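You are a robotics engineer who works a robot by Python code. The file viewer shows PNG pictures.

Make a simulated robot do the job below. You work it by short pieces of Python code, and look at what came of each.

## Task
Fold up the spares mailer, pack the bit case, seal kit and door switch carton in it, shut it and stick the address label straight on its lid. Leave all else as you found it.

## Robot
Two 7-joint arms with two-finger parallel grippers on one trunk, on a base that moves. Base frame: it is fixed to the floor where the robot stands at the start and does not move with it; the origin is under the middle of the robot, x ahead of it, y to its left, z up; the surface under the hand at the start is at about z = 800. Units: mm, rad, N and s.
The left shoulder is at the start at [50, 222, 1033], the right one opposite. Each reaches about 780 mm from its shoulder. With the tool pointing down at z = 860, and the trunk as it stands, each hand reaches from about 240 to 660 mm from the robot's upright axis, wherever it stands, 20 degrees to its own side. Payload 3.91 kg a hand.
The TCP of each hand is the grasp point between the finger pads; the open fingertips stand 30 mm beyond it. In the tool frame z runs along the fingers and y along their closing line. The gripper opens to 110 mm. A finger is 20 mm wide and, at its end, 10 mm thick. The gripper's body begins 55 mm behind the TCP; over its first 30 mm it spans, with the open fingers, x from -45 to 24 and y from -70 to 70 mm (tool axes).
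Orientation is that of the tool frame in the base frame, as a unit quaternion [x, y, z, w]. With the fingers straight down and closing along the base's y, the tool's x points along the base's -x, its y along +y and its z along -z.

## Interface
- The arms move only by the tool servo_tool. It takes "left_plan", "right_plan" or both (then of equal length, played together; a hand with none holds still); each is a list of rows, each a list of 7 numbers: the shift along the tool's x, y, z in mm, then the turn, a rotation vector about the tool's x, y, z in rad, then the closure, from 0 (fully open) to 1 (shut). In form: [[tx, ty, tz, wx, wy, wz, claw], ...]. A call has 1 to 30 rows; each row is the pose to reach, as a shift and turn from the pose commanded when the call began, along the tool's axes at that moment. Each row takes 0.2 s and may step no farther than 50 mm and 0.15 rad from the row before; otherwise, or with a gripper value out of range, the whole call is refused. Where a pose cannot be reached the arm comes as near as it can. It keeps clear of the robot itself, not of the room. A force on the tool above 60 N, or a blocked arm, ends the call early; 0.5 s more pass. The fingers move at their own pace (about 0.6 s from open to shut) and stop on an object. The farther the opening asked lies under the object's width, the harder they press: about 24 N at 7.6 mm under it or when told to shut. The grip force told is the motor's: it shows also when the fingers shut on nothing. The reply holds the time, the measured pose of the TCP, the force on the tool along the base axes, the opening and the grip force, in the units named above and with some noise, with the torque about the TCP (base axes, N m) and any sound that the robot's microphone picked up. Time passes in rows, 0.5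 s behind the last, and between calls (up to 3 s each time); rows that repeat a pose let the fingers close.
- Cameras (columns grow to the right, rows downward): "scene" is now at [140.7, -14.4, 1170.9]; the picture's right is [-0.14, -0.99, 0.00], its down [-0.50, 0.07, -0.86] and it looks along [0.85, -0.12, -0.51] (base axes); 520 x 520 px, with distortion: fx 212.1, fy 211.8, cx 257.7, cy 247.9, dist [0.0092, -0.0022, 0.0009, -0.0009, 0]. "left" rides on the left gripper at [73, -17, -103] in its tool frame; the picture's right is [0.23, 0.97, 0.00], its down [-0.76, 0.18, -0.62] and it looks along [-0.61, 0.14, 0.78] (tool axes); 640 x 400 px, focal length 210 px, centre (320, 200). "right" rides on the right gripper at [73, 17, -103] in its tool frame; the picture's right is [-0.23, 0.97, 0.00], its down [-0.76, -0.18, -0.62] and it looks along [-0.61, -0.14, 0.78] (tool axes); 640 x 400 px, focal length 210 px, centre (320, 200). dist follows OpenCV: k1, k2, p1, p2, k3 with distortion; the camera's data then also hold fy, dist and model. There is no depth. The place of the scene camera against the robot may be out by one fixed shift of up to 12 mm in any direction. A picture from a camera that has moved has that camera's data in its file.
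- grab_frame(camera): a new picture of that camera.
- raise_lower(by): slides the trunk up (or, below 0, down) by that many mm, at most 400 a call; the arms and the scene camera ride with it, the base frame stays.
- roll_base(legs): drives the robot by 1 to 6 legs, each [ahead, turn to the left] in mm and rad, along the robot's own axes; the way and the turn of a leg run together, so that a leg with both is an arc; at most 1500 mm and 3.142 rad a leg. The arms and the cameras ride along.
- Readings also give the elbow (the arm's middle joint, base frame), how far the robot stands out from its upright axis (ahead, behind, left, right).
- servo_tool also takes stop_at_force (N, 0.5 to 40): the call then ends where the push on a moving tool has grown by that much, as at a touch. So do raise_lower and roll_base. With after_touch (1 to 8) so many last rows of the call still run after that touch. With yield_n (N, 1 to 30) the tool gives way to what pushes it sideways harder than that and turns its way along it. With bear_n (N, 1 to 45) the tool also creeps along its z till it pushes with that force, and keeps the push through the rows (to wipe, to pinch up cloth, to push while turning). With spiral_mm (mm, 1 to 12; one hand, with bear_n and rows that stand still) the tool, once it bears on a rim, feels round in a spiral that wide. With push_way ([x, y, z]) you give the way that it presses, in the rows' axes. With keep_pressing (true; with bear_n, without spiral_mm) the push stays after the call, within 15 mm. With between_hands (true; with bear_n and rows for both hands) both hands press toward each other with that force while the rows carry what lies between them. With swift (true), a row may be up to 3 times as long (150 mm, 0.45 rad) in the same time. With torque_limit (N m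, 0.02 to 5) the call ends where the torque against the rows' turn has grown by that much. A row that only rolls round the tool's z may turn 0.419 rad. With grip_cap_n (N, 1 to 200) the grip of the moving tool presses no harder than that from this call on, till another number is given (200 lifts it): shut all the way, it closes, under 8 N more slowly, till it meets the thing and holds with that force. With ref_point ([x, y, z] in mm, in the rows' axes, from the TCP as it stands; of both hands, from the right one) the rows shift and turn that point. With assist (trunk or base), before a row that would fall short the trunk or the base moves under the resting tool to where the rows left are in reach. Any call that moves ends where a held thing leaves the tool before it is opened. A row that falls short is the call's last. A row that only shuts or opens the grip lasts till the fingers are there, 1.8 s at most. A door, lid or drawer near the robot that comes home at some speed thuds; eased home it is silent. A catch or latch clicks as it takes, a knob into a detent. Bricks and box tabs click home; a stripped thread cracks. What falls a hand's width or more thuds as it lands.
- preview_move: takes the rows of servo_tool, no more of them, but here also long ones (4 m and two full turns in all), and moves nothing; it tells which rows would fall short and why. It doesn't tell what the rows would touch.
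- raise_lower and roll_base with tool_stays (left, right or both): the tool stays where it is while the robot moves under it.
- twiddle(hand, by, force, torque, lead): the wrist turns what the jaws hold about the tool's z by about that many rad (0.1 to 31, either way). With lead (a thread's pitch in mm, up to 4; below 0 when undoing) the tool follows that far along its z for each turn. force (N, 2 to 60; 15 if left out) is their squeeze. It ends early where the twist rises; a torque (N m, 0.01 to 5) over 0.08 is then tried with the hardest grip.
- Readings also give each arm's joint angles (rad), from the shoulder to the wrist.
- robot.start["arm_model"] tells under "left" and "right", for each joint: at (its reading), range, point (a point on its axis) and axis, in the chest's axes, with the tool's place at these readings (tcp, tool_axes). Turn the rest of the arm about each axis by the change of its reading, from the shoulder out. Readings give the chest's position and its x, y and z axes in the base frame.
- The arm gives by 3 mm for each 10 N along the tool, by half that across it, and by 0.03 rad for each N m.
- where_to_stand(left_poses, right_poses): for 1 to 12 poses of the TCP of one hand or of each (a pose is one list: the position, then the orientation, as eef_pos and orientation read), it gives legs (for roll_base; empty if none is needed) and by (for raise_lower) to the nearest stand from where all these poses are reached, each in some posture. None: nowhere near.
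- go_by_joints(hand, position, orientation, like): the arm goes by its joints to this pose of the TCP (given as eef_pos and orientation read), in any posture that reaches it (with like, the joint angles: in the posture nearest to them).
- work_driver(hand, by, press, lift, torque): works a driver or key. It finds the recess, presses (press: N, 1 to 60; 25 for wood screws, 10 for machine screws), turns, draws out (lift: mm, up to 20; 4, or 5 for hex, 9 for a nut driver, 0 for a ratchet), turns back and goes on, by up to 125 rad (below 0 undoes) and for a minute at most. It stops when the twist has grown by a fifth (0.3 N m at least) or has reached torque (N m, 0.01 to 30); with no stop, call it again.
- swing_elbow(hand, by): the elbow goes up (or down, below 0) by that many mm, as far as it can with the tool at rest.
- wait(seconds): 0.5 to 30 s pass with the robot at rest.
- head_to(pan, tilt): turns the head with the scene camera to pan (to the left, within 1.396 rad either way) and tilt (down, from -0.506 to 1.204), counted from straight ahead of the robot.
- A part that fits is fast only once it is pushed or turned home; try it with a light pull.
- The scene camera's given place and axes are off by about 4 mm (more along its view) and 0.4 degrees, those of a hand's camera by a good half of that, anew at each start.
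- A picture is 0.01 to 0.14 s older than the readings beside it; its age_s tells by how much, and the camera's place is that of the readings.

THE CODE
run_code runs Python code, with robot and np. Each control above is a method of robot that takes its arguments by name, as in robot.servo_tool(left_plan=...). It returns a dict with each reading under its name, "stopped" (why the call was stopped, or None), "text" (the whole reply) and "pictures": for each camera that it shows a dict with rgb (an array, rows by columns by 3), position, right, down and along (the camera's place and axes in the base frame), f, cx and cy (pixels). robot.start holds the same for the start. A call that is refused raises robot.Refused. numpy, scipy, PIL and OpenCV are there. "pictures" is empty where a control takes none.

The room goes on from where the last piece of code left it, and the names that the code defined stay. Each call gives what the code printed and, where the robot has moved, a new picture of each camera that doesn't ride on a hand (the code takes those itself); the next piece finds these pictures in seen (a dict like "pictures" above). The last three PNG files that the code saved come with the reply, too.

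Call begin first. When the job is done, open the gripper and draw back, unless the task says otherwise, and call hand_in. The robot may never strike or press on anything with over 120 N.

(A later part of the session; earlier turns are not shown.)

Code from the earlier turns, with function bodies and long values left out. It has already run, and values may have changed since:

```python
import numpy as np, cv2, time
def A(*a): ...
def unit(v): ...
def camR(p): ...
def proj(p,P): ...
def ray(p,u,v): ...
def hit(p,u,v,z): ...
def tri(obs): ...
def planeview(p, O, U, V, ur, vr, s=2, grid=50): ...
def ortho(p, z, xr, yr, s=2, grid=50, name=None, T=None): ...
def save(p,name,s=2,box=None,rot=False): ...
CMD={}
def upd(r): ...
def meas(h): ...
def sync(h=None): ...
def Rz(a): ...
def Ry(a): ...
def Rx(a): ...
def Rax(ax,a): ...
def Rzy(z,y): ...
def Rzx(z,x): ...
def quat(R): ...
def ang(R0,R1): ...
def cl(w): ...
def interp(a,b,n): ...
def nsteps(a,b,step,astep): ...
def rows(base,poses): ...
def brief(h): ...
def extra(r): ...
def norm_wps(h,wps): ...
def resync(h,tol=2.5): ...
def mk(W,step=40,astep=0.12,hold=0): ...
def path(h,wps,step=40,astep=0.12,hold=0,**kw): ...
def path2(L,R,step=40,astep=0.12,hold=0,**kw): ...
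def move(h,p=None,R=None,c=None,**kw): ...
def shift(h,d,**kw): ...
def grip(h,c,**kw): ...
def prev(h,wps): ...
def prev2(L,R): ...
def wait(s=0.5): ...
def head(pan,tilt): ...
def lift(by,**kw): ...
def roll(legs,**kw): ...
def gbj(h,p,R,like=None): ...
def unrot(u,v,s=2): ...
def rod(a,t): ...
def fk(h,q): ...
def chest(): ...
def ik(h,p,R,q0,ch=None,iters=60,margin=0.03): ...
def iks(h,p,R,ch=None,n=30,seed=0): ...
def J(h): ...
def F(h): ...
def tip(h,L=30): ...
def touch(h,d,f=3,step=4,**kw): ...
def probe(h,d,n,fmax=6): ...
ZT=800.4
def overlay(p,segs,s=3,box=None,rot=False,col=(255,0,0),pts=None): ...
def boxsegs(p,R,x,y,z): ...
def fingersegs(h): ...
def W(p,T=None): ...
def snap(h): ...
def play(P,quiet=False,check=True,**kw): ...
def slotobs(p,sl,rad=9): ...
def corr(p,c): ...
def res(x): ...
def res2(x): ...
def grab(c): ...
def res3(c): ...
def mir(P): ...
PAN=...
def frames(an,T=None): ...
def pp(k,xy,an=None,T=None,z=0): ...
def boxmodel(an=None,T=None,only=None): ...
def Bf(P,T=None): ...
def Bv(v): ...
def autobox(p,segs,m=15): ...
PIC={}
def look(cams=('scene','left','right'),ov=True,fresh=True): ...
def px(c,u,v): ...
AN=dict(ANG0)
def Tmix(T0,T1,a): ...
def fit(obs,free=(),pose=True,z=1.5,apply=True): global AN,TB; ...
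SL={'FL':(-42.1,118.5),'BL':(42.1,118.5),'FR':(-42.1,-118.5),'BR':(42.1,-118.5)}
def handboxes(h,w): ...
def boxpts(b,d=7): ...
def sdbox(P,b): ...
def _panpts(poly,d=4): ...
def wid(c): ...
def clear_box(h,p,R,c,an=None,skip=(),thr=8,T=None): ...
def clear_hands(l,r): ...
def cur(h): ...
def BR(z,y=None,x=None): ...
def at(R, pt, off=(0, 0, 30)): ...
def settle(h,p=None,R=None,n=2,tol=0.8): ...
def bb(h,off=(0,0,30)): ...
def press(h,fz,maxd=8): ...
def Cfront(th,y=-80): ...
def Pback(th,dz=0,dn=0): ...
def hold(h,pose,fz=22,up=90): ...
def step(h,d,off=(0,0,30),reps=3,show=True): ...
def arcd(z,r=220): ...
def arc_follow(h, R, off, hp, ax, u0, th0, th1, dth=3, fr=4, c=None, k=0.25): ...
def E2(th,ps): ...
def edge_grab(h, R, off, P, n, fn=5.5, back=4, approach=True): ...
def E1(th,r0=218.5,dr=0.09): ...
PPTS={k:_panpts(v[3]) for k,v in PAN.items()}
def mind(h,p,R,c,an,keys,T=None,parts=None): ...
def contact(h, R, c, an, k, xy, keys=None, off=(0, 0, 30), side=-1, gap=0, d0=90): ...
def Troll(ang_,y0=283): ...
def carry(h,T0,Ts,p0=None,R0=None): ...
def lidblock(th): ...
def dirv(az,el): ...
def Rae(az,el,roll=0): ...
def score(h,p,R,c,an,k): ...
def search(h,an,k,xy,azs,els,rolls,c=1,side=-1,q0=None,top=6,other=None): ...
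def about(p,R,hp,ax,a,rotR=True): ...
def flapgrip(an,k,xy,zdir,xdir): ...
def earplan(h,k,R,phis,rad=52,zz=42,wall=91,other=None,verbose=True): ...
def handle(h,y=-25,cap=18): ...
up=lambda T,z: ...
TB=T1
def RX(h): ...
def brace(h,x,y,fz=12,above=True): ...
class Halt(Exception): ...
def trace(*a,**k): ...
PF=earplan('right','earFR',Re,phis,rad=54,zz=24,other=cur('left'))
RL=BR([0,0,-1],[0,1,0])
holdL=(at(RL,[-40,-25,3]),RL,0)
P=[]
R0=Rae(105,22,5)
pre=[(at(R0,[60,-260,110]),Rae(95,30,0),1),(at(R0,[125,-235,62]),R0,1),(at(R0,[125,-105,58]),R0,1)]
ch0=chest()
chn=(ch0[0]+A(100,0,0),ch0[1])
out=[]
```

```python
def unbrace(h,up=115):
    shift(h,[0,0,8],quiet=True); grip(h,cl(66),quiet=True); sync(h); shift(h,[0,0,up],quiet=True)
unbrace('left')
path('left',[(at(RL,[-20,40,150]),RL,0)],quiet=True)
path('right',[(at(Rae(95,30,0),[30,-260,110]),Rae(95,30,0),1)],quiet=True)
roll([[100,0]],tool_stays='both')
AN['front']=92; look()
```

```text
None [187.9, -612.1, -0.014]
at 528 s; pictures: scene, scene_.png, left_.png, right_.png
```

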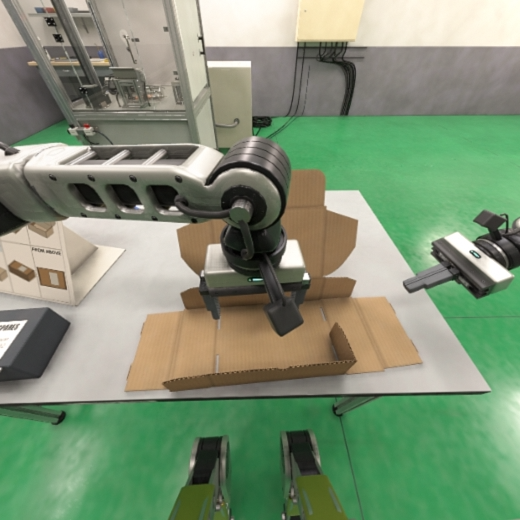

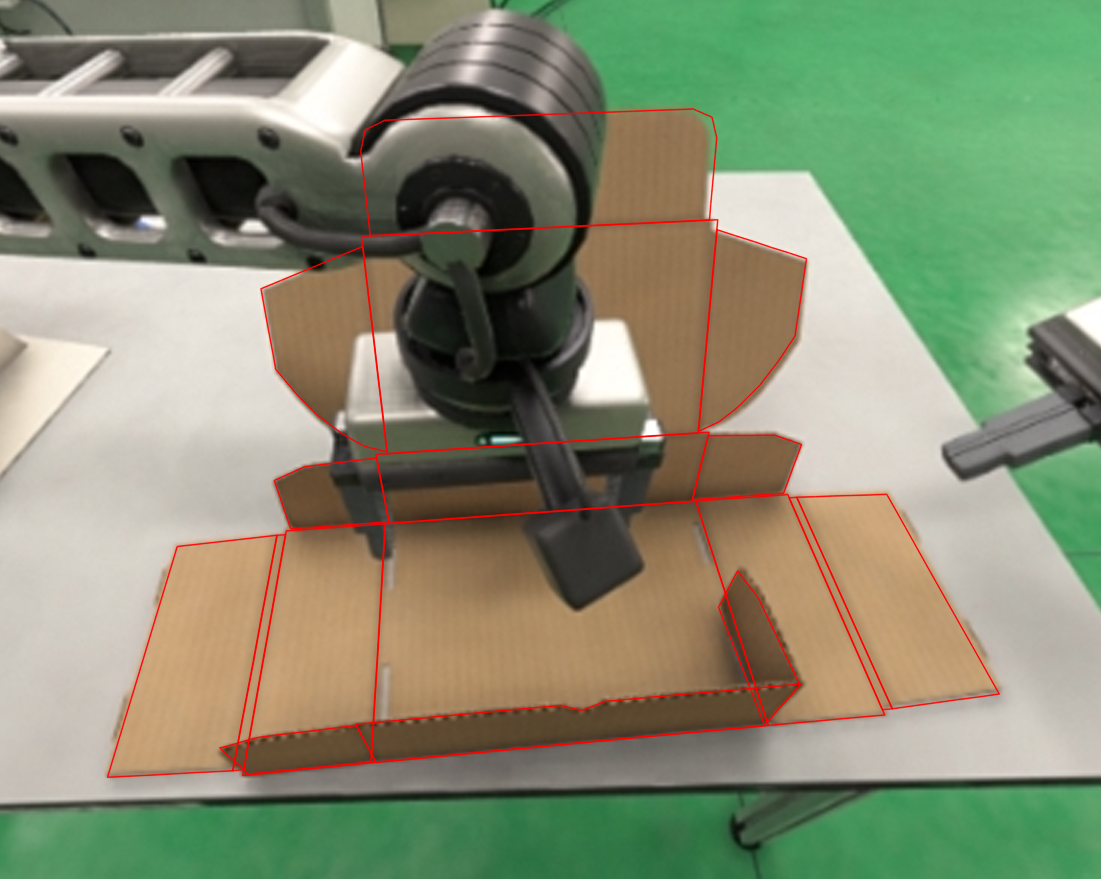

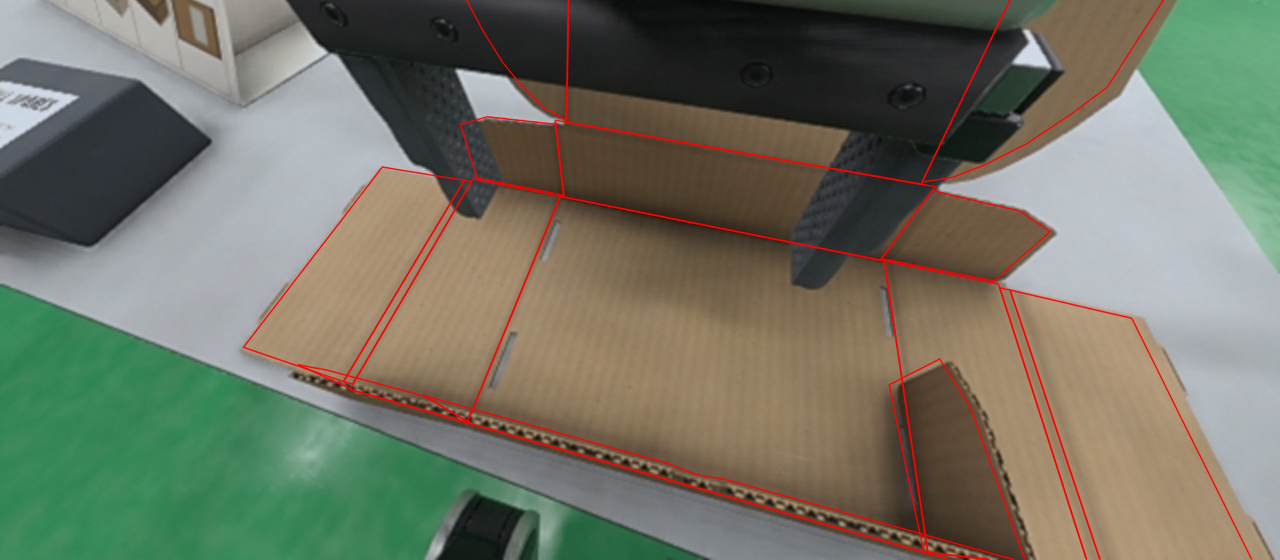

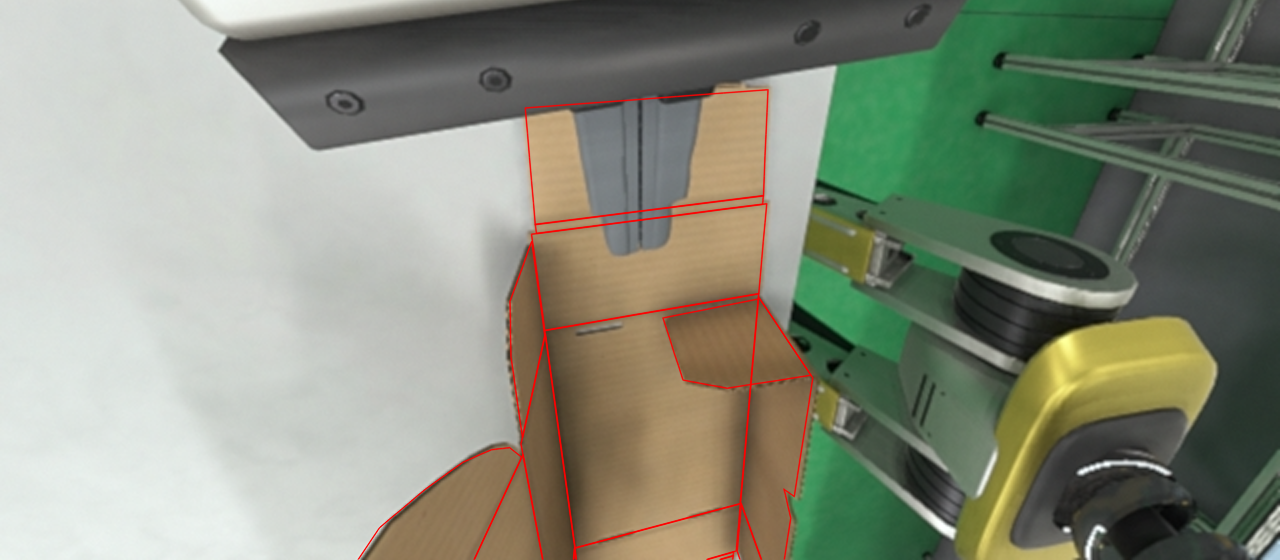

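```python
AN['front']=91
RL=BR([0,0,-1],[0,1,0]); holdL=(at(RL,[-46,-28,3]),RL,0); print(clear_box('left',*holdL))
P=[]
for th in (72,81,92,104,114,122,128,133,137):
    an=dict(AN,back=th,lid=lidblock(th)); Rq=Rae(126,15,10); p=contact('right',Rq,1,an,'back',(140,-96),d0=40); P.append((p,Rq,1))
    print(th,round(an['lid']),np.round(Bf(p+Rq[:,2]*30)),clear_box('right',p,Rq,1,an,thr=3))
R0=Rae(108,15,5)
pre=[(at(R0,[125,-235,62]),R0,1),(at(R0,[125,-115,55]),R0,1)]
for q in interp(cur('right'),pre[0],3)+interp(pre[0],pre[1],4)+interp(pre[1],P[0],2): print(clear_box('right',*q))
print(prev('right',pre+P))
hold('left',holdL,16,up=110)
path('right',pre[:1],quiet=True); settle('right'); path('right',pre[1:]+P[:1],step=20,quiet=True); settle('right')
try: trace('right',P[1:],reps=1,fmax=14)
except Halt: pass
AN.update(back=135,lid=-37); look(('scene','left'))
```

```text
{'base:tip+': -0.0, 'base:tip-': -0.0, 'table:tip+': 3.0, 'table:tip-': 3.0}
72 -15 [111. -96.  55.] {'back:tip-': 0.0, 'dustR:cam': -3.5}
81 -15 [100. -96.  59.] {'back:tip-': 0.1}
92 -15 [ 88. -96.  62.] {'back:tip-': 0.0}
104 -15 [ 76. -96.  62.] {'back:tip-': 0.0}
114 -15 [ 66. -96.  61.] {'back:tip-': 0.1}
122 -22 [ 57. -96.  58.] {'back:tip-': 0.1}
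128 -30 [ 52. -96.  56.] {'back:tip-': 0.1}
133 -36 [ 48. -96.  54.] {'back:tip-': 0.1}
137 -42 [ 45. -96.  51.] {'back:tip-': 0.1}
{}
{}
{}
{}
{}
{}
{}
{}
{}
every row is in reach
L ptB=[-49.4 -29.7   2.2] FB=[-1.   4.  15.8] w=109.1
R ptB=[100.6 -95.7  59.7] FB=[ 0.2  0.4 -0.5] w=0.1 | o [-1.1  3.  15.5] 
R ptB=[ 88.6 -95.6  61.9] FB=[-0.1 -1.  -0.2] w=0.1 | o [-1.   3.5 15.3] 
R ptB=[ 78.3 -96.8  61.6] FB=[ 1.2 -0.2 -0.8] w=0.1 | o [-2.   2.9 15.1] 
R ptB=[ 68.2 -96.7  60.8] FB=[ 4.2  0.5 -1.7] w=0.1 | o [-1.6  3.  15.1] 
R ptB=[ 61.9 -97.3  57.8] FB=[ 6.9 -1.3 -0.5] w=0.1 | o [-2.1  2.4 15.1] 
R ptB=[ 58.9 -95.2  55.8] FB=[ 8.4 -1.3  2.8] w=0.1 | o [-2.6  3.4 15.7] 
R ptB=[ 54.5 -96.6  55.7] FB=[ 7.7 -1.9  2.2] w=0.1 | o [-2.9  2.8 14.6] 
R ptB=[ 51.3 -96.8  53.2] FB=[ 8.6 -1.8  4.8] w=0.1 | o [-2.4  2.3 15.7]
at 545 s; pictures: scene, scene_.png, left_.png
```

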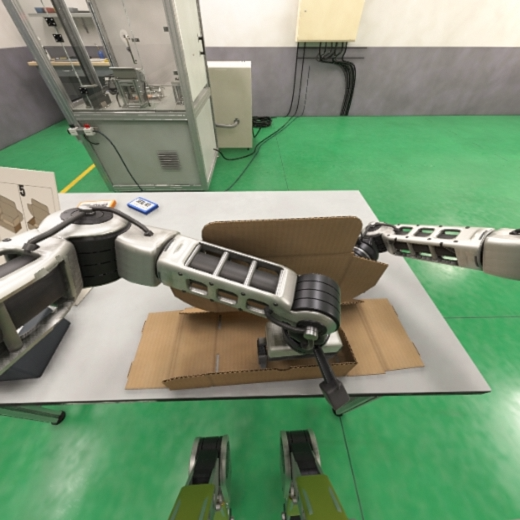

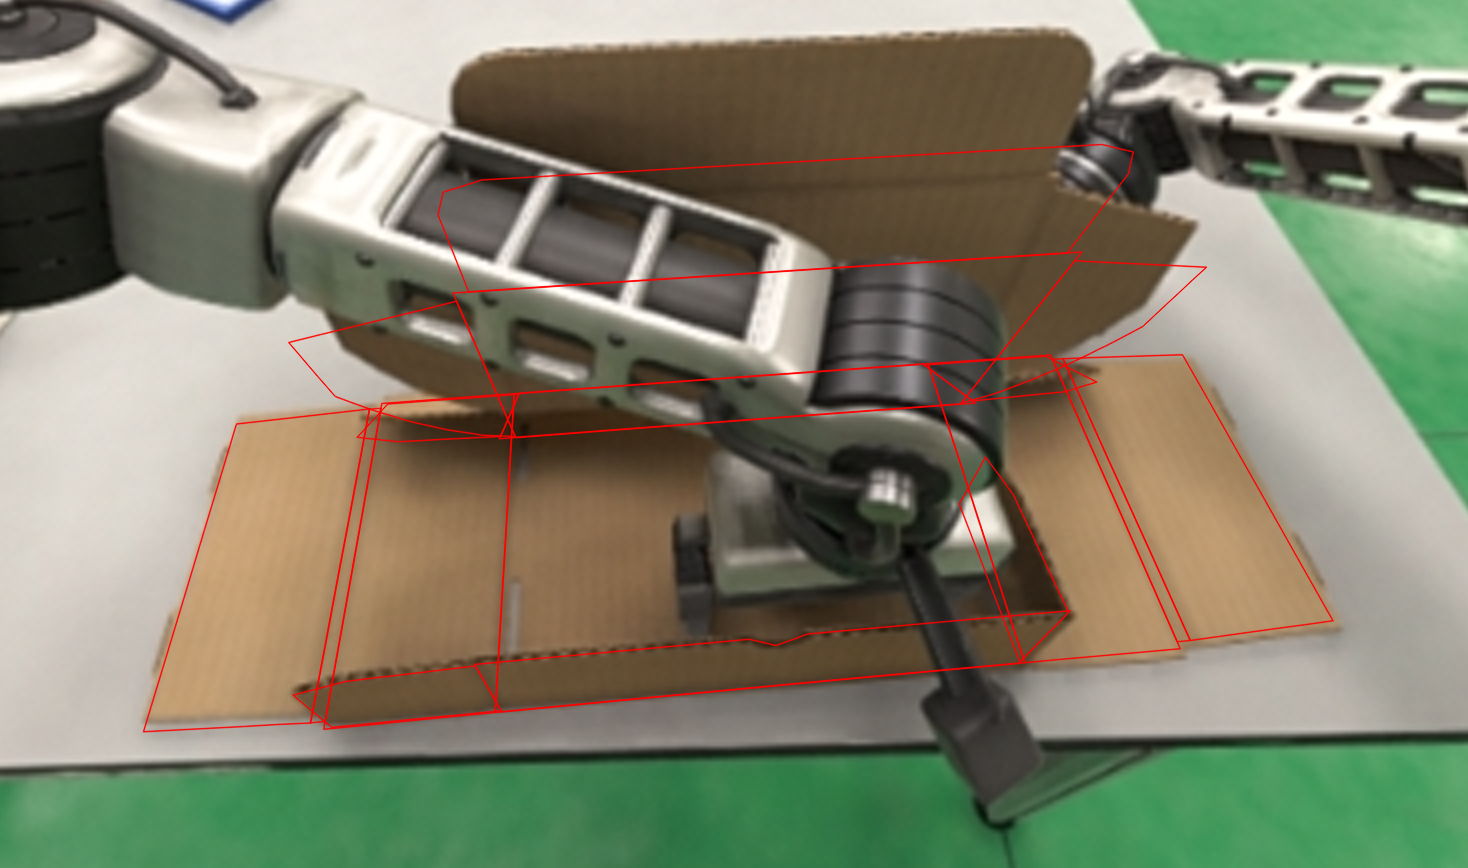

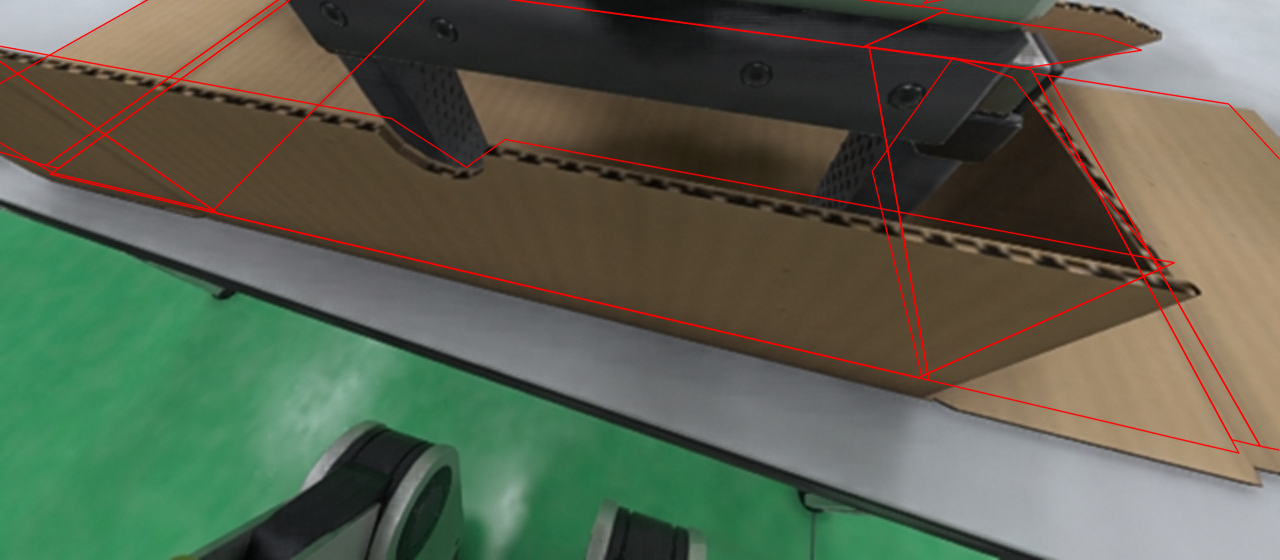

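```python
fit([('scene',515,617,'base',SL['FL']),('scene',145,720,'innerL',(-74,281.5)),('scene',240,417,'innerL',(74,281.5)),('scene',1340,629,'innerR',(-74,-281.5)),('scene',1187,359,'innerR',(74,-281.5)),('left',1161,36,'earBR',(138,-197)),('scene',362,415,'earBL',(138,197)),('scene',1099,371,'earBR',(138,-197)),('scene',1197,224,'dustR',(284,-180)),('scene',1060,172,'lid',(314.5,-113.5))],['back','lid'])
p0,R0=CMD['right']; hp=W([80,0,1.5]); tp=p0+R0[:,2]*30
P=[(about(tp,R0,hp,Bv([0,-1,0]),d)[0]-R0[:,2]*30,R0,1) for d in (3,6,9)]
try: trace('right',P,reps=1,fmax=14)
except Halt: pass
look(('scene',))
```

```text
pose [ 495.8 -666.4] 0.41 {'back': np.float64(127.5), 'lid': np.float64(-37.2)} res [1.1 0.7 1.1 0.9 1.3 1.3 0.9 1.1 4.8 4.1]
R ptB=[ 49.6 -96.   52.3] FB=[ 9.5 -1.7  4.2] w=0.1 | o [-3.5  1.9 15.8] 
R ptB=[ 47.8 -93.6  50.2] FB=[10.7 -1.   5.2] w=0.1 | o [-3.4  3.  15.7] 
R ptB=[ 46.2 -94.5  48.4] FB=[10.  -2.7  7. ] w=0.1 | o [-3.8  1.9 15.1]
at 548 s; pictures: scene, scene_.png
```

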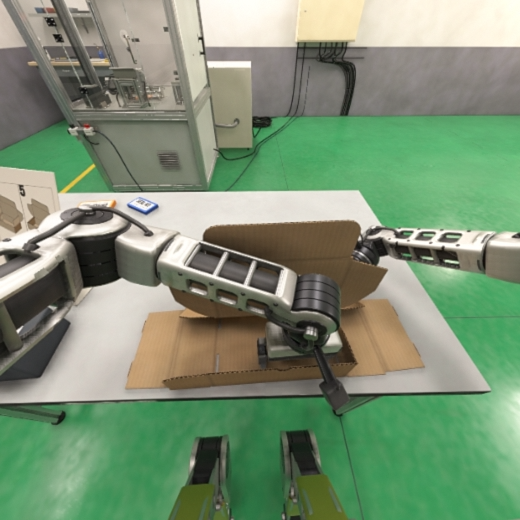

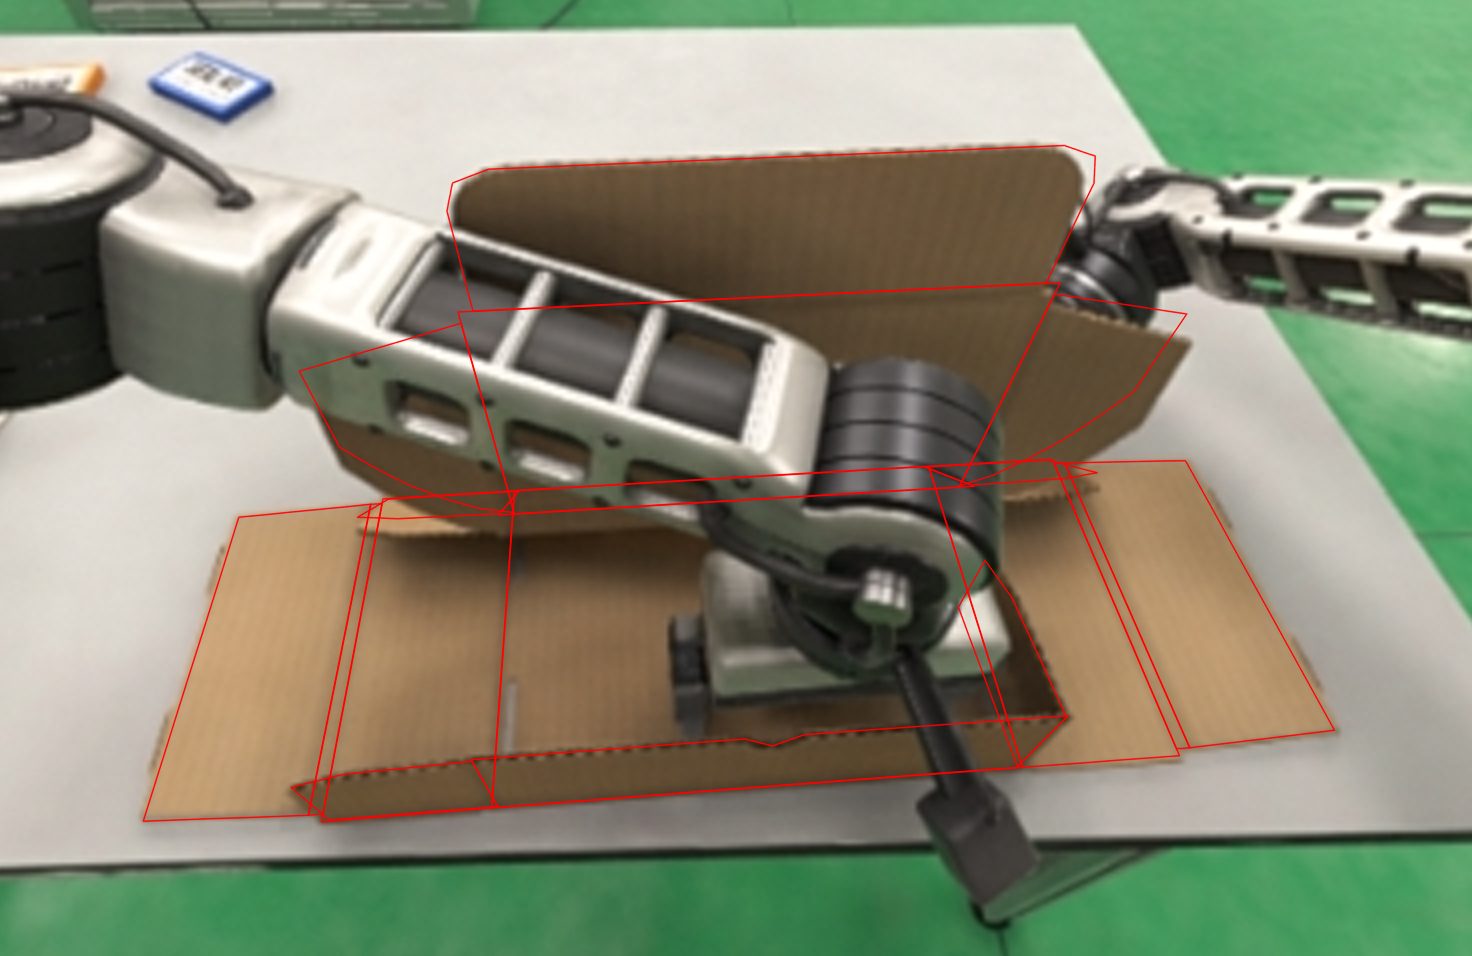

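```python
P=[(about(tp,R0,hp,Bv([0,-1,0]),d)[0]-R0[:,2]*30,R0,1) for d in (0,-10,-20,-30,-42,-52)]
path('right',P,step=10,quiet=True)
path('right',[(at(Rae(110,15,5),[125,-130,55]),Rae(110,15,5)),(at(Rae(108,15,5),[125,-235,62]),Rae(108,15,5)),(at(Rae(95,30,0),[30,-260,110]),Rae(95,30,0))],quiet=True)
AN.update(back=95,lid=-25); look(('scene','right'))
```

```text
at 553 s; pictures: scene, scene_.png, right_.png
```

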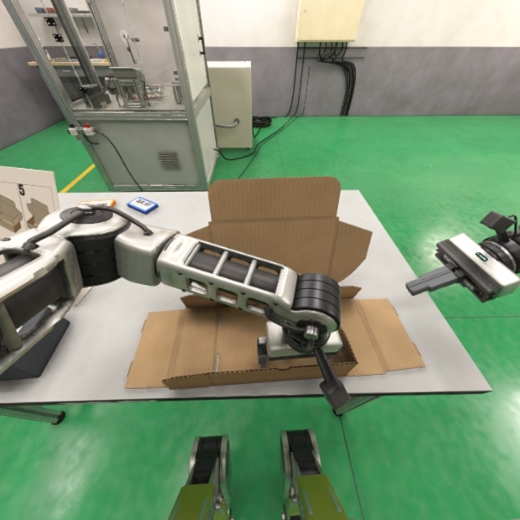

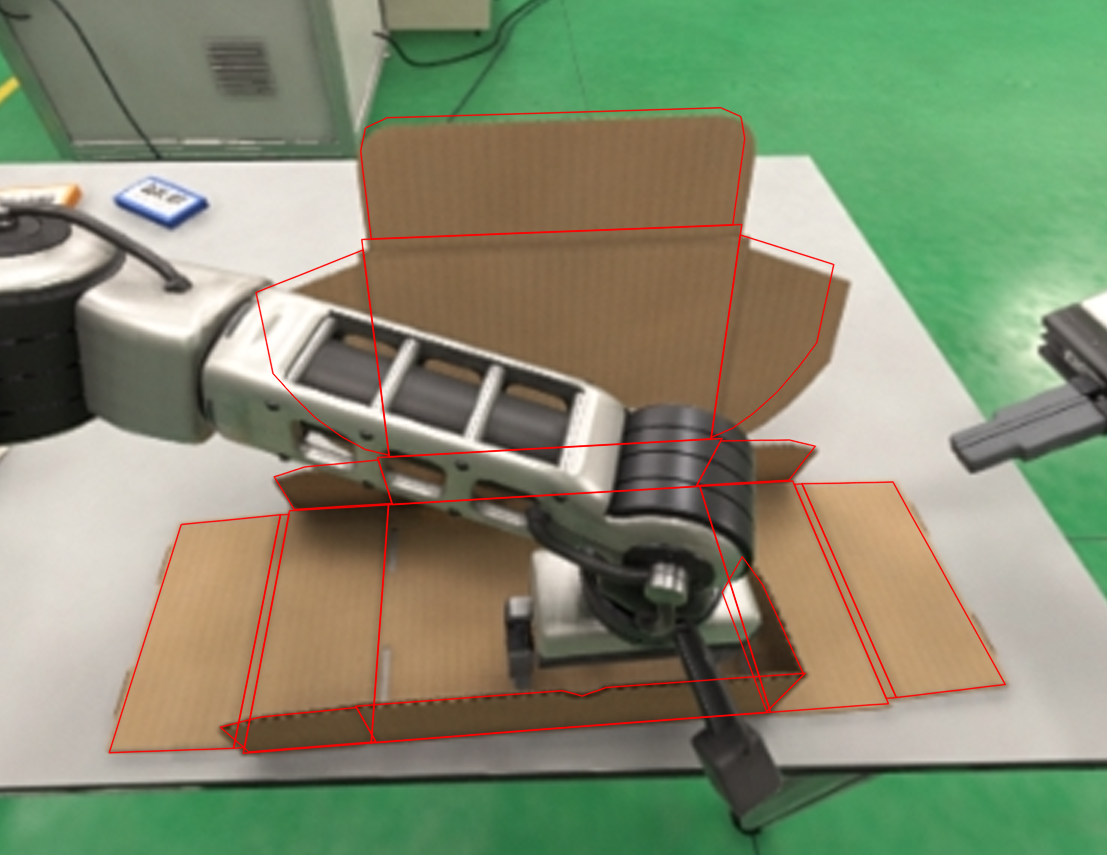

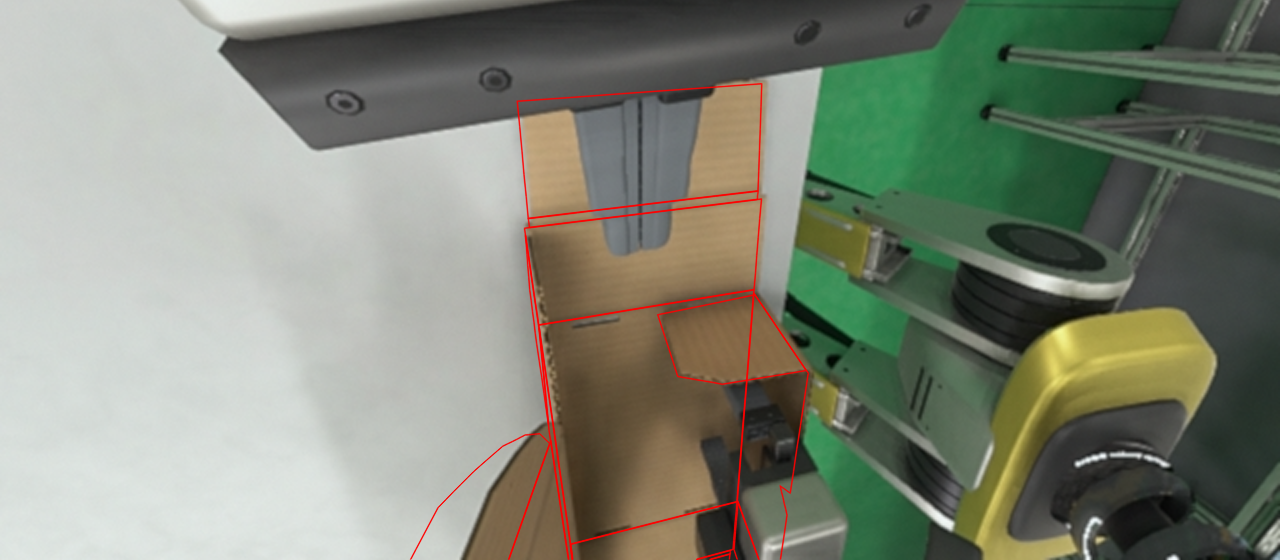

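```python
fit([('scene',385,674,'base',SL['FL']),('scene',109,752,'innerL',(-74,281.5)),('scene',181,524,'innerL',(74,281.5)),('scene',1006,685,'innerR',(-74,-281.5)),('right',596,323,'base',SL['BR']),('scene',816,451,'earBR',(138,-197)),('scene',275,480,'earBL',(138,197)),('scene',851,281,'dustR',(284,-180)),('right',489,492,'dustR',(228,-180)),('scene',750,234,'lid',(314.5,-113.5)),('scene',360,249,'lid',(314.5,113.5))],['back','lid','dustR'])
shift('left',[0,0,12],quiet=True); sync('left')
path('left',[(at(RL,[-30,-10,110]),RL,cl(66)),(at(RL,[-10,60,120]),RL,cl(66))],quiet=True)
brace('left',12,70)
AN['back']=89
Reb=lambda ph: Rae(np.interp(ph,[0,60,128],[92,85,68]),np.interp(ph,[0,60,128],[36,45,52]),0)
phis=(-14,0,8,16,28,42,58,75,90,105,118,128)
PB=earplan('right','earBR',Reb,phis,rad=54,zz=24,other=cur('left'))
pre=[(PB[0][0]+Bv([0,-60,15]),PB[0][1],1)]
for q in interp(cur('right'),pre[0],4): print(clear_box('right',*q))
print(prev('right',pre+PB))
look(('scene','right'))
```

```text
pose [ 495.2 -666.8] 0.25 {'back': np.float64(98.6), 'lid': np.float64(-25.9), 'dustR': np.float64(1.7)} res [0.5 0.1 0.6 0.7 0.8 1.4 1.  1.3 3.  0.5 0.3]
L ptB=[13.7 70.   1.9] FB=[-0.6  0.7  7.6] w=65.7
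L ptB=[13.8 70.   1.9] FB=[-3.6  0.3 11.4] w=110.0
-14 [ 116. -168.   25.] {} (160.2, 'cam/tip-')
0 [  98. -175.   25.] {} (161.1, 'cam/tip-')
8 [  88. -177.   25.] {} (160.4, 'cam/tip-')
16 [  78. -177.   26.] {} (158.8, 'cam/tip-')
28 [  66. -175.   26.] {} (155.8, 'cam/tip-')
42 [  54. -170.   26.] {} (151.5, 'cam/tip-')
58 [  41. -160.   26.] {} (138.4, 'cam/cam')
75 [  31. -147.   26.] {} (119.9, 'cam/cam')
90 [  26. -132.   26.] {} (100.8, 'cam/cam')
105 [  26. -117.   26.] {} (81.8, 'cam/cam')
118 [  28. -105.   26.] {} (67.5, 'cam/cam')
128 [ 31. -97.  26.] {'dustR:body': 7.6, 'earFR:fin-': 7.2} (57.7, 'cam/cam')
{}
{}
{}
{}
every row is in reach
at 571 s; pictures: scene, scene_.png, right_.png
```

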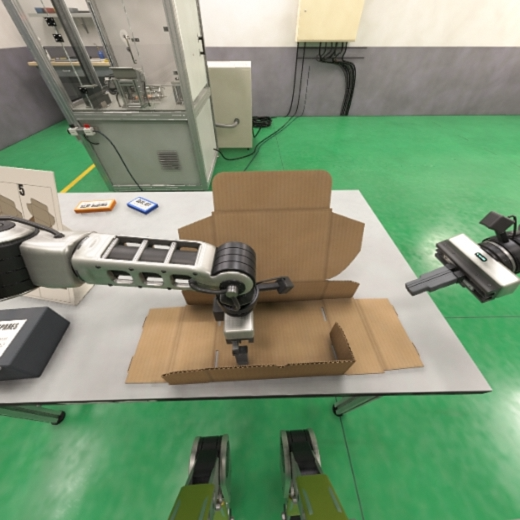

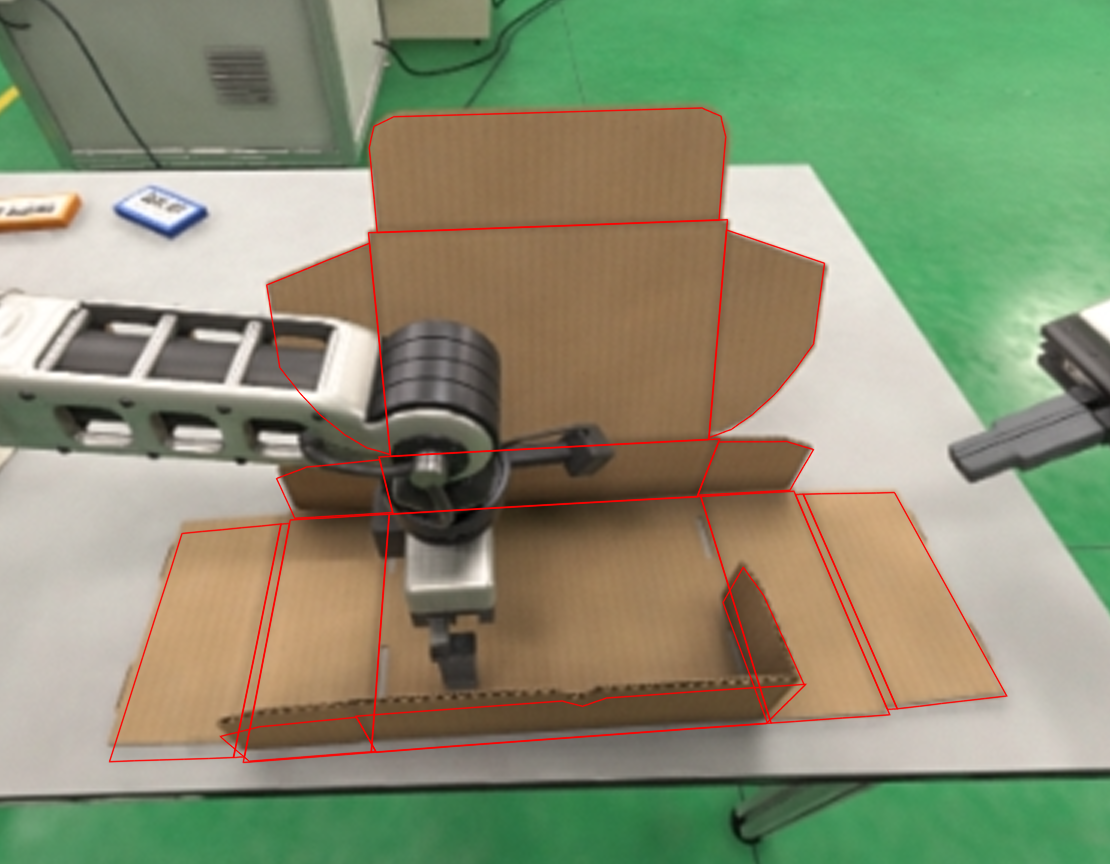

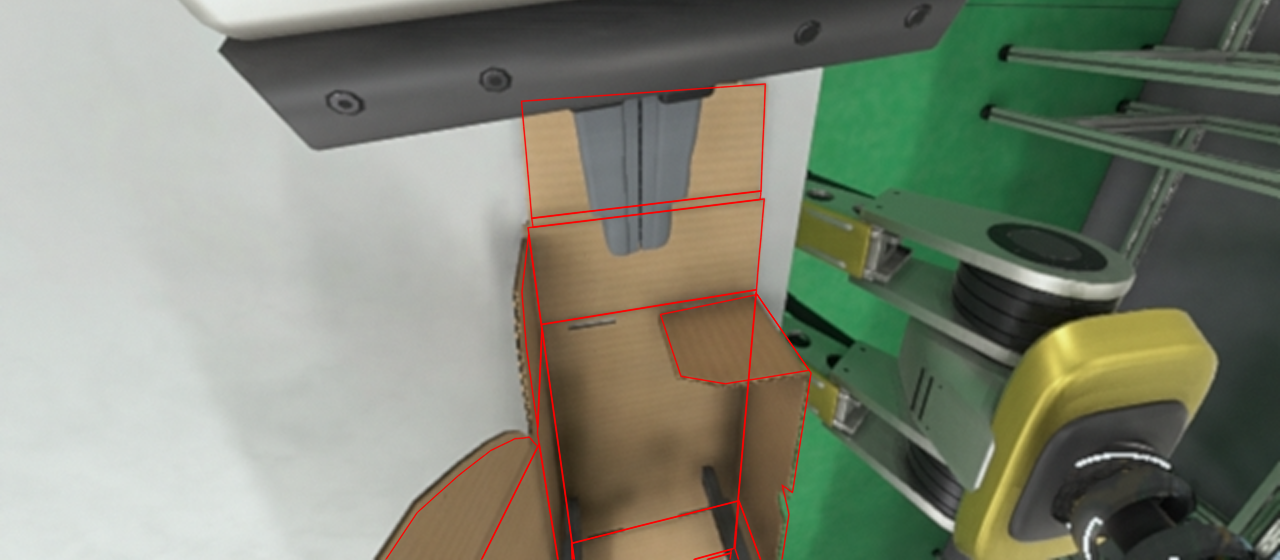

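```python
fit([('scene',384,672,'base',SL['FL']),('scene',108,745,'innerL',(-74,281.5)),('scene',183,523,'innerL',(74,281.5)),('scene',1004,692,'innerR',(-74,-281.5)),('right',592,325,'base',SL['BR']),('scene',706,536,'base',SL['BR']),('scene',812,447,'earBR',(138,-197)),('right',516,290,'earBR',(138,-197)),('scene',279,470,'earBL',(138,197))],['back'])
PB=earplan('right','earBR',Reb,phis,rad=54,zz=24,verbose=False)
path('right',[(PB[0][0]+Bv([0,-60,15]),PB[0][1],1),PB[0]],quiet=True); settle('right')
try:
    trace('right',PB[1:],reps=0,fmax=5); wait(1)
    path('right',[PB[-2],PB[-3],PB[-4],PB[-5],(PB[-5][0]+Bv([-15,-55,60]),)],quiet=True); AN['earBR']=94
except Halt: pass
look(('scene','right'))
```

```text
pose [ 500. -666.] -0.44 {'back': np.float64(89.2)} res [0.2 1.8 1.3 1.2 0.4 0.7 0.3 1.  0.7]
R ptB=[  98.1 -175.8   23.6] FB=[ 0.  -0.1 -0.5] w=0.1 | o [-4.1  0.1 12.1] 
R ptB=[  86.9 -177.3   23.3] FB=[0.5 0.4 0. ] w=0.1 | o [-2.3  1.  11.8] 
R ptB=[  78.6 -175.9   22.8] FB=[ 1.3 -0.7 -0.5] w=0.1 | o [-3.   0.4 12. ] 
R ptB=[  64.7 -173.5   24.2] FB=[ 0.7  0.  -0.8] w=0.1 | o [-2.5  0.8 11.9] 
R ptB=[  52.8 -168.5   24.6] FB=[ 1.3  0.1 -0.8] w=0.1 | o [-2.9  0.4 11.3] 
R ptB=[  40.2 -158.2   23.3] FB=[-0.7 -0.8 -0.1] w=0.1 | o [-2.1  0.6 11.9] 
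R ptB=[  32.  -144.    24.6] FB=[ 0.1 -0.1  0. ] w=0.1 | o [-3.4  0.6 11.5] 
R ptB=[  26.2 -131.    23.7] FB=[ 0.6 -1.  -0.1] w=0.1 | o [-2.5  0.5 10.9] 
R ptB=[  23.9 -113.    25.5] FB=[-1.1 -1.7 -0.5] w=0.1 | o [-2.7 -0.5 10.6] 
R ptB=[  26.6 -104.    25.8] FB=[ 1.2 -1.6  0.5] w=0.1 | o [-1.7 -0.1 12. ] 
R ptB=[ 29.5 -97.6  24.6] FB=[ 0.6 -0.9 -0.3] w=0.1 | o [-3.5  0.8 11.7]
at 585 s; pictures: scene, scene_.png, right_.png
```

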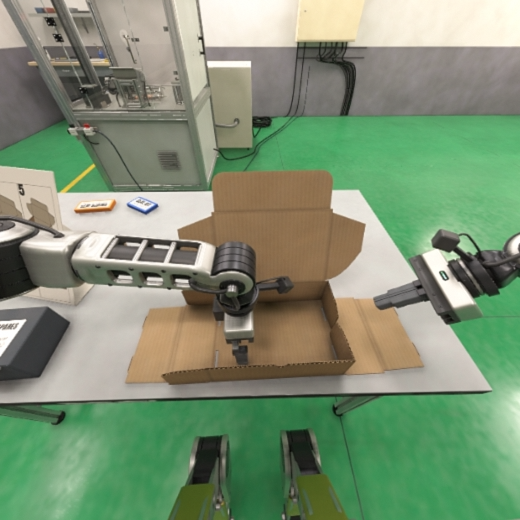

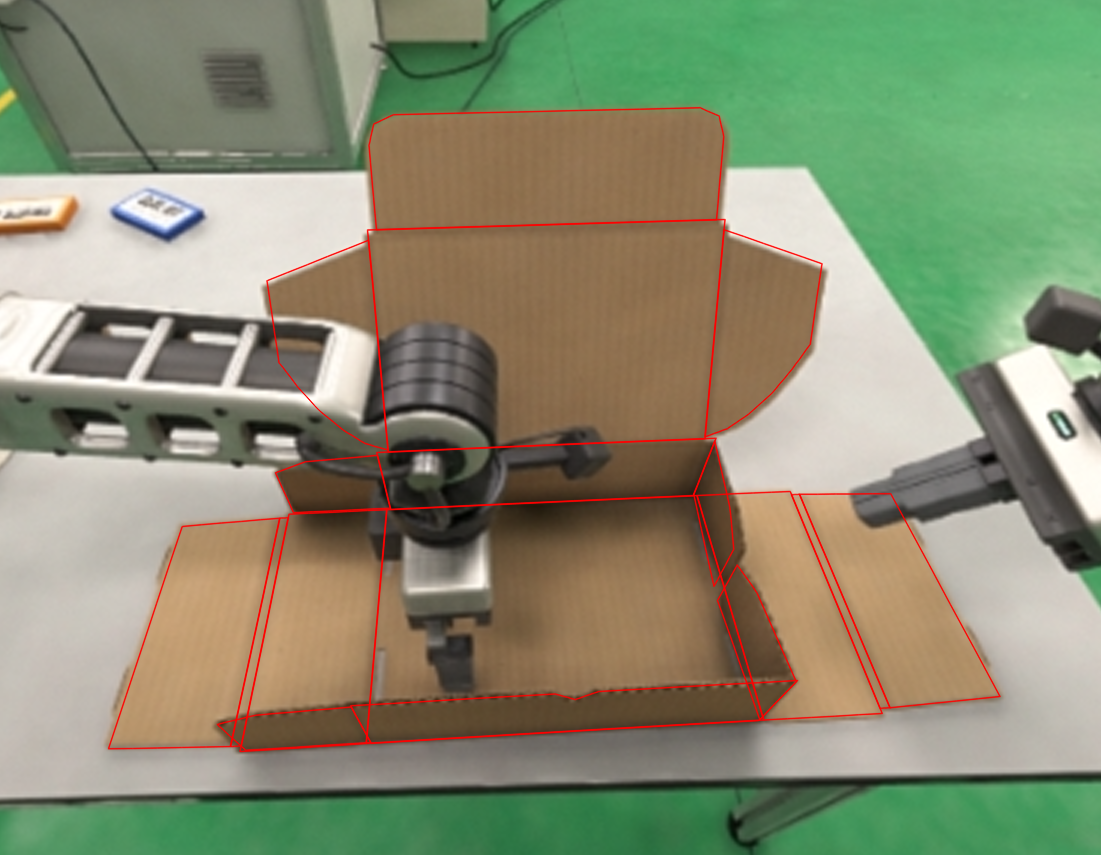

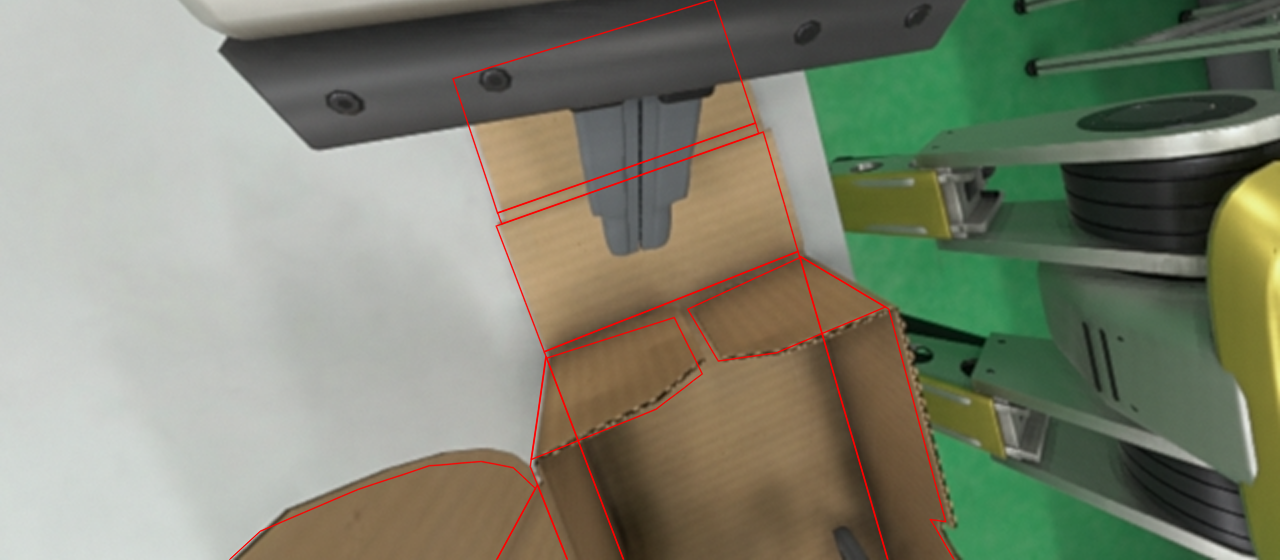

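```python
AN['earBR']=90
ps=PIC['scene']; print(hit(ps,75.5,305,ZT),hit(ps,126,249,ZT),hit(ps,70,322,ZT),hit(ps,40,375,ZT))
CARD=[A(698,219,800),A(596,-200,800),A(733,-238,1070),A(835,185,1070)]
OBST=np.array([CARD[0]*(1-u)*(1-v)+CARD[1]*u*(1-v)+CARD[2]*u*v+CARD[3]*(1-u)*v for u in np.linspace(0,1,30) for v in np.linspace(0,1,20)]+[A(x,y,z) for x in np.linspace(415,590,12) for y in np.linspace(-205,-55,10) for z in (820,850,885)]+[A(600+u*195,-200-u*40,802) for u in np.linspace(0,1,12)])
def segd(P,a,b):
    t=np.clip((P-a)@(b-a)/((b-a)@(b-a)),0,1); return np.linalg.norm(P-a-np.outer(t,b-a),axis=1)
def env(h,poses,boxtoo=True):
    q=J(h); worst=(1e9,None); wb=(1e9,None)
    Fr=frames(AN); BP=np.vstack([PPTS[k][::7]@Fr[k][1].T+Fr[k][0] for k in PAN])
    for i,(p,R,c) in enumerate(poses):
        q,e,pts=ik(h,p,R,q)
        d=min(segd(OBST,pts[3],pts[5]).min()-50,segd(OBST,pts[1],pts[3]).min()-55)
        if d<worst[0]: worst=(round(d),i,'arm')
        d=segd(BP,pts[3],pts[5]).min()-50
        if d<wb[0]: wb=(round(d),i,'forearm-box')
        P=(OBST-p)@R
        d=min(sdbox(P,b).min() for b in handboxes(h,round(wid(c))).values())
        if d<worst[0]: worst=(round(d),i,'hand')
    return worst,wb
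unbrace('left')
path('left',[(at(Rae(-90,50,0),[0,230,130]),Rae(-90,50,0),1)],quiet=True)
RL=BR([0,0,-1],[0,1,0]); holdR=(at(RL,[0,-35,3]),RL,0); print(clear_box('right',*holdR))
AN['back']=91
Rebl=lambda ph: Rae(-np.interp(ph,[0,60,128],[92,85,68]),np.interp(ph,[0,60,128],[36,45,52]),0)
PBL=earplan('left','earBL',Rebl,phis[:-1]+(130,),rad=54,zz=24,other=holdR); print(env('left',PBL),prev('left',PBL))
AN['earBL']=92
PFL=earplan('left','earFL',Rae(-95,55,0),phis,rad=54,zz=24,other=holdR); print(env('left',PFL),prev('left',PFL)); AN['earBL']=0
```

```text
[ 598.458 -206.354  800.4  ] [ 778.855 -256.262  800.4  ] [ 556.082 -216.643  800.4  ] [ 452.326 -218.301  800.4  ]
{'base:tip+': -0.0, 'base:tip-': -0.0, 'table:tip+': 3.0, 'table:tip-': 3.0}
-14 [114. 168.  26.] {} (149.2, 'tip+/body')
0 [ 96. 175.  26.] {} (149.3, 'tip+/body')
8 [ 86. 177.  26.] {} (148.1, 'tip+/body')
16 [ 77. 177.  25.] {} (146.0, 'tip+/body')
28 [ 65. 175.  25.] {} (139.4, 'tip+/fin+')
42 [ 53. 170.  25.] {} (131.2, 'tip+/fin+')
58 [ 40. 160.  25.] {} (118.0, 'tip+/fin+')
75 [ 30. 147.  25.] {} (102.9, 'tip+/fin+')
90 [ 26. 132.  25.] {} (86.7, 'tip+/fin+')
105 [ 25. 117.  25.] {'earFL:body': 7.2} (70.9, 'tip+/fin+')
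118 [ 27. 105.  25.] {'earFL:body': 4.6} (59.5, 'tip+/fin+')
130 [31. 96. 25.] {'dustL:body': 4.7, 'earFL:body': 5.6} (50.9, 'tip+/fin+')
((36, 1, 'hand'), (96, 11, 'forearm-box')) every row is in reach
-14 [-117.  168.   26.] {} (130.1, 'cam/body')
0 [-99. 175.  26.] {} (130.4, 'cam/body')
8 [-89. 177.  26.] {} (129.6, 'cam/body')
16 [-79. 178.  25.] {} (128.4, 'cam/body')
28 [-66. 175.  25.] {} (125.2, 'cam/body')
42 [-53. 171.  25.] {} (120.6, 'cam/body')
58 [-41. 162.  25.] {} (112.2, 'cam/body')
75 [-31. 147.  25.] {} (99.1, 'cam/body')
90 [-26. 132.  25.] {} (85.1, 'cam/body')
105 [-25. 118.  25.] {} (73.1, 'tip-/fin+')
118 [-26. 108.  25.] {} (62.9, 'tip-/fin+')
128 [-29.  98.  25.] {} (54.2, 'tip-/fin+')
((99, 11, 'arm'), (97, 11, 'forearm-box')) every row is in reach
at 591 s; pictures: scene
```

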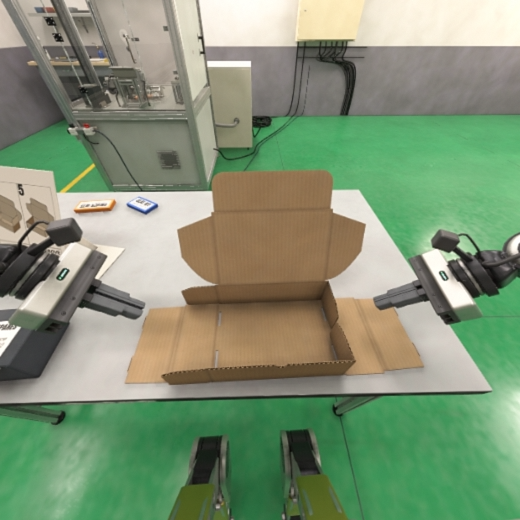

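```python
OBST=OBST+A(-5,-14,0)
path('right',[(at(RL,[0,-150,130]),Rae(90,70,-45),0),(holdR[0]+A(0,0,110),RL,0)],quiet=True)
hold('right',holdR,13,up=60)
path('left',[(PFL[0][0]+Bv([10,30,100]),PFL[0][1],1),PFL[0]],quiet=True); settle('left')
try:
    trace('left',PFL[1:],reps=0,fmax=5); wait(1)
    path('left',[PFL[-2],PFL[-3],PFL[-4],PFL[-5],(PFL[-5][0]+Bv([15,55,60]),)],quiet=True); AN['earFL']=93
except Halt: pass
look(('scene','left'))
```

```text
R ptB=[ -1.7 -32.5   2.9] FB=[-1.  -1.7 12.4] w=109.4
Traceback (most recent call last):
  File "code93", line 5, in <module>
    path('left',[(PFL[0][0]+Bv([10,30,100]),PFL[0][1],1),PFL[0]],quiet=True); settle('left')
    ~~~~^^^^^^^^^^^^^^^^^^^^^^^^^^^^^^^^^^^^^^^^^^^^^^^^^^^^^^^^^^^^^^^^^^^^
  File "code22", line 11, in play
    if 'every row is in reach' not in r['text'] or 'short' in r['text']: raise RuntimeError('PREVIEW: '+r['text'])
                                                                         ^^^^^^^^^^^^^^^^^^^^^^^^^^^^^^^^^^^^^^^^^
RuntimeError: PREVIEW: left hand would fall short: row 3, 4, 5, 6 (row 3: joint 4 at its end (1 is at the shoulder); short by 40.0 mm and 0.035 rad; another posture of the arm reaches the last pose; with assist the robot looks for a place from which the rows are in reach)
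at 600 s; pictures: scene
```

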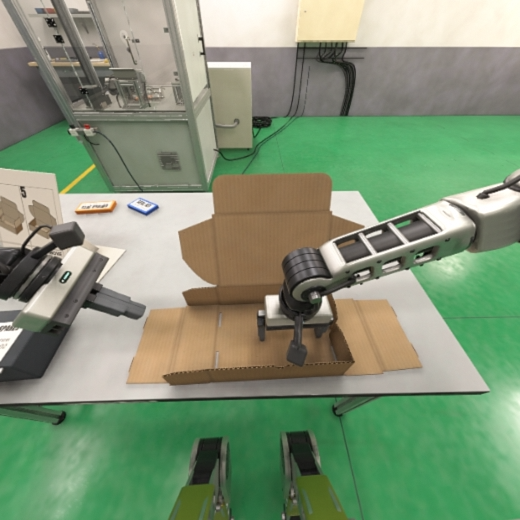

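```python
import inspect, os
look()
print(bb('left'),bb('right'))
for P in (PFL,PBL):
    for p,R,c in P: print(np.round(Bf(p+R@A(0,0,30))),np.round(R[:,2]@TB[1],2),c)
```

```text
L ptB=[ -2.8 231.  131.7] FB=[-0.2  0.1  0.2] w=0.2 R ptB=[ -1.7 -32.5   2.9] FB=[ 0.3 -0.3 11.2] w=109.4
[-117.  168.   26.] [-0.05 -0.57 -0.82] 1
[-99. 175.  26.] [-0.05 -0.57 -0.82] 1
[-89. 177.  26.] [-0.05 -0.57 -0.82] 1
[-79. 178.  25.] [-0.05 -0.57 -0.82] 1
[-66. 175.  25.] [-0.05 -0.57 -0.82] 1
[-53. 171.  25.] [-0.05 -0.57 -0.82] 1
[-41. 162.  25.] [-0.05 -0.57 -0.82] 1
[-31. 147.  25.] [-0.05 -0.57 -0.82] 1
[-26. 132.  25.] [-0.05 -0.57 -0.82] 1
[-25. 118.  25.] [-0.05 -0.57 -0.82] 1
[-26. 108.  25.] [-0.05 -0.57 -0.82] 1
[-29.  98.  25.] [-0.05 -0.57 -0.82] 1
[114. 168.  26.] [-0.03 -0.81 -0.59] 1
[ 96. 175.  26.] [-0.03 -0.81 -0.59] 1
[ 86. 177.  26.] [-0.01 -0.8  -0.6 ] 1
[ 77. 177.  25.] [-0.   -0.78 -0.62] 1
[ 65. 175.  25.] [ 0.02 -0.76 -0.65] 1
[ 53. 170.  25.] [ 0.04 -0.74 -0.67] 1
[ 40. 160.  25.] [ 0.06 -0.71 -0.7 ] 1
[ 30. 147.  25.] [ 0.1  -0.68 -0.73] 1
[ 26. 132.  25.] [ 0.14 -0.65 -0.74] 1
[ 25. 117.  25.] [ 0.18 -0.62 -0.76] 1
[ 27. 105.  25.] [ 0.21 -0.59 -0.78] 1
[31. 96. 25.] [ 0.23 -0.57 -0.79] 1
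at 601 s; pictures: scene, scene_.png, left_.png, right_.png
```

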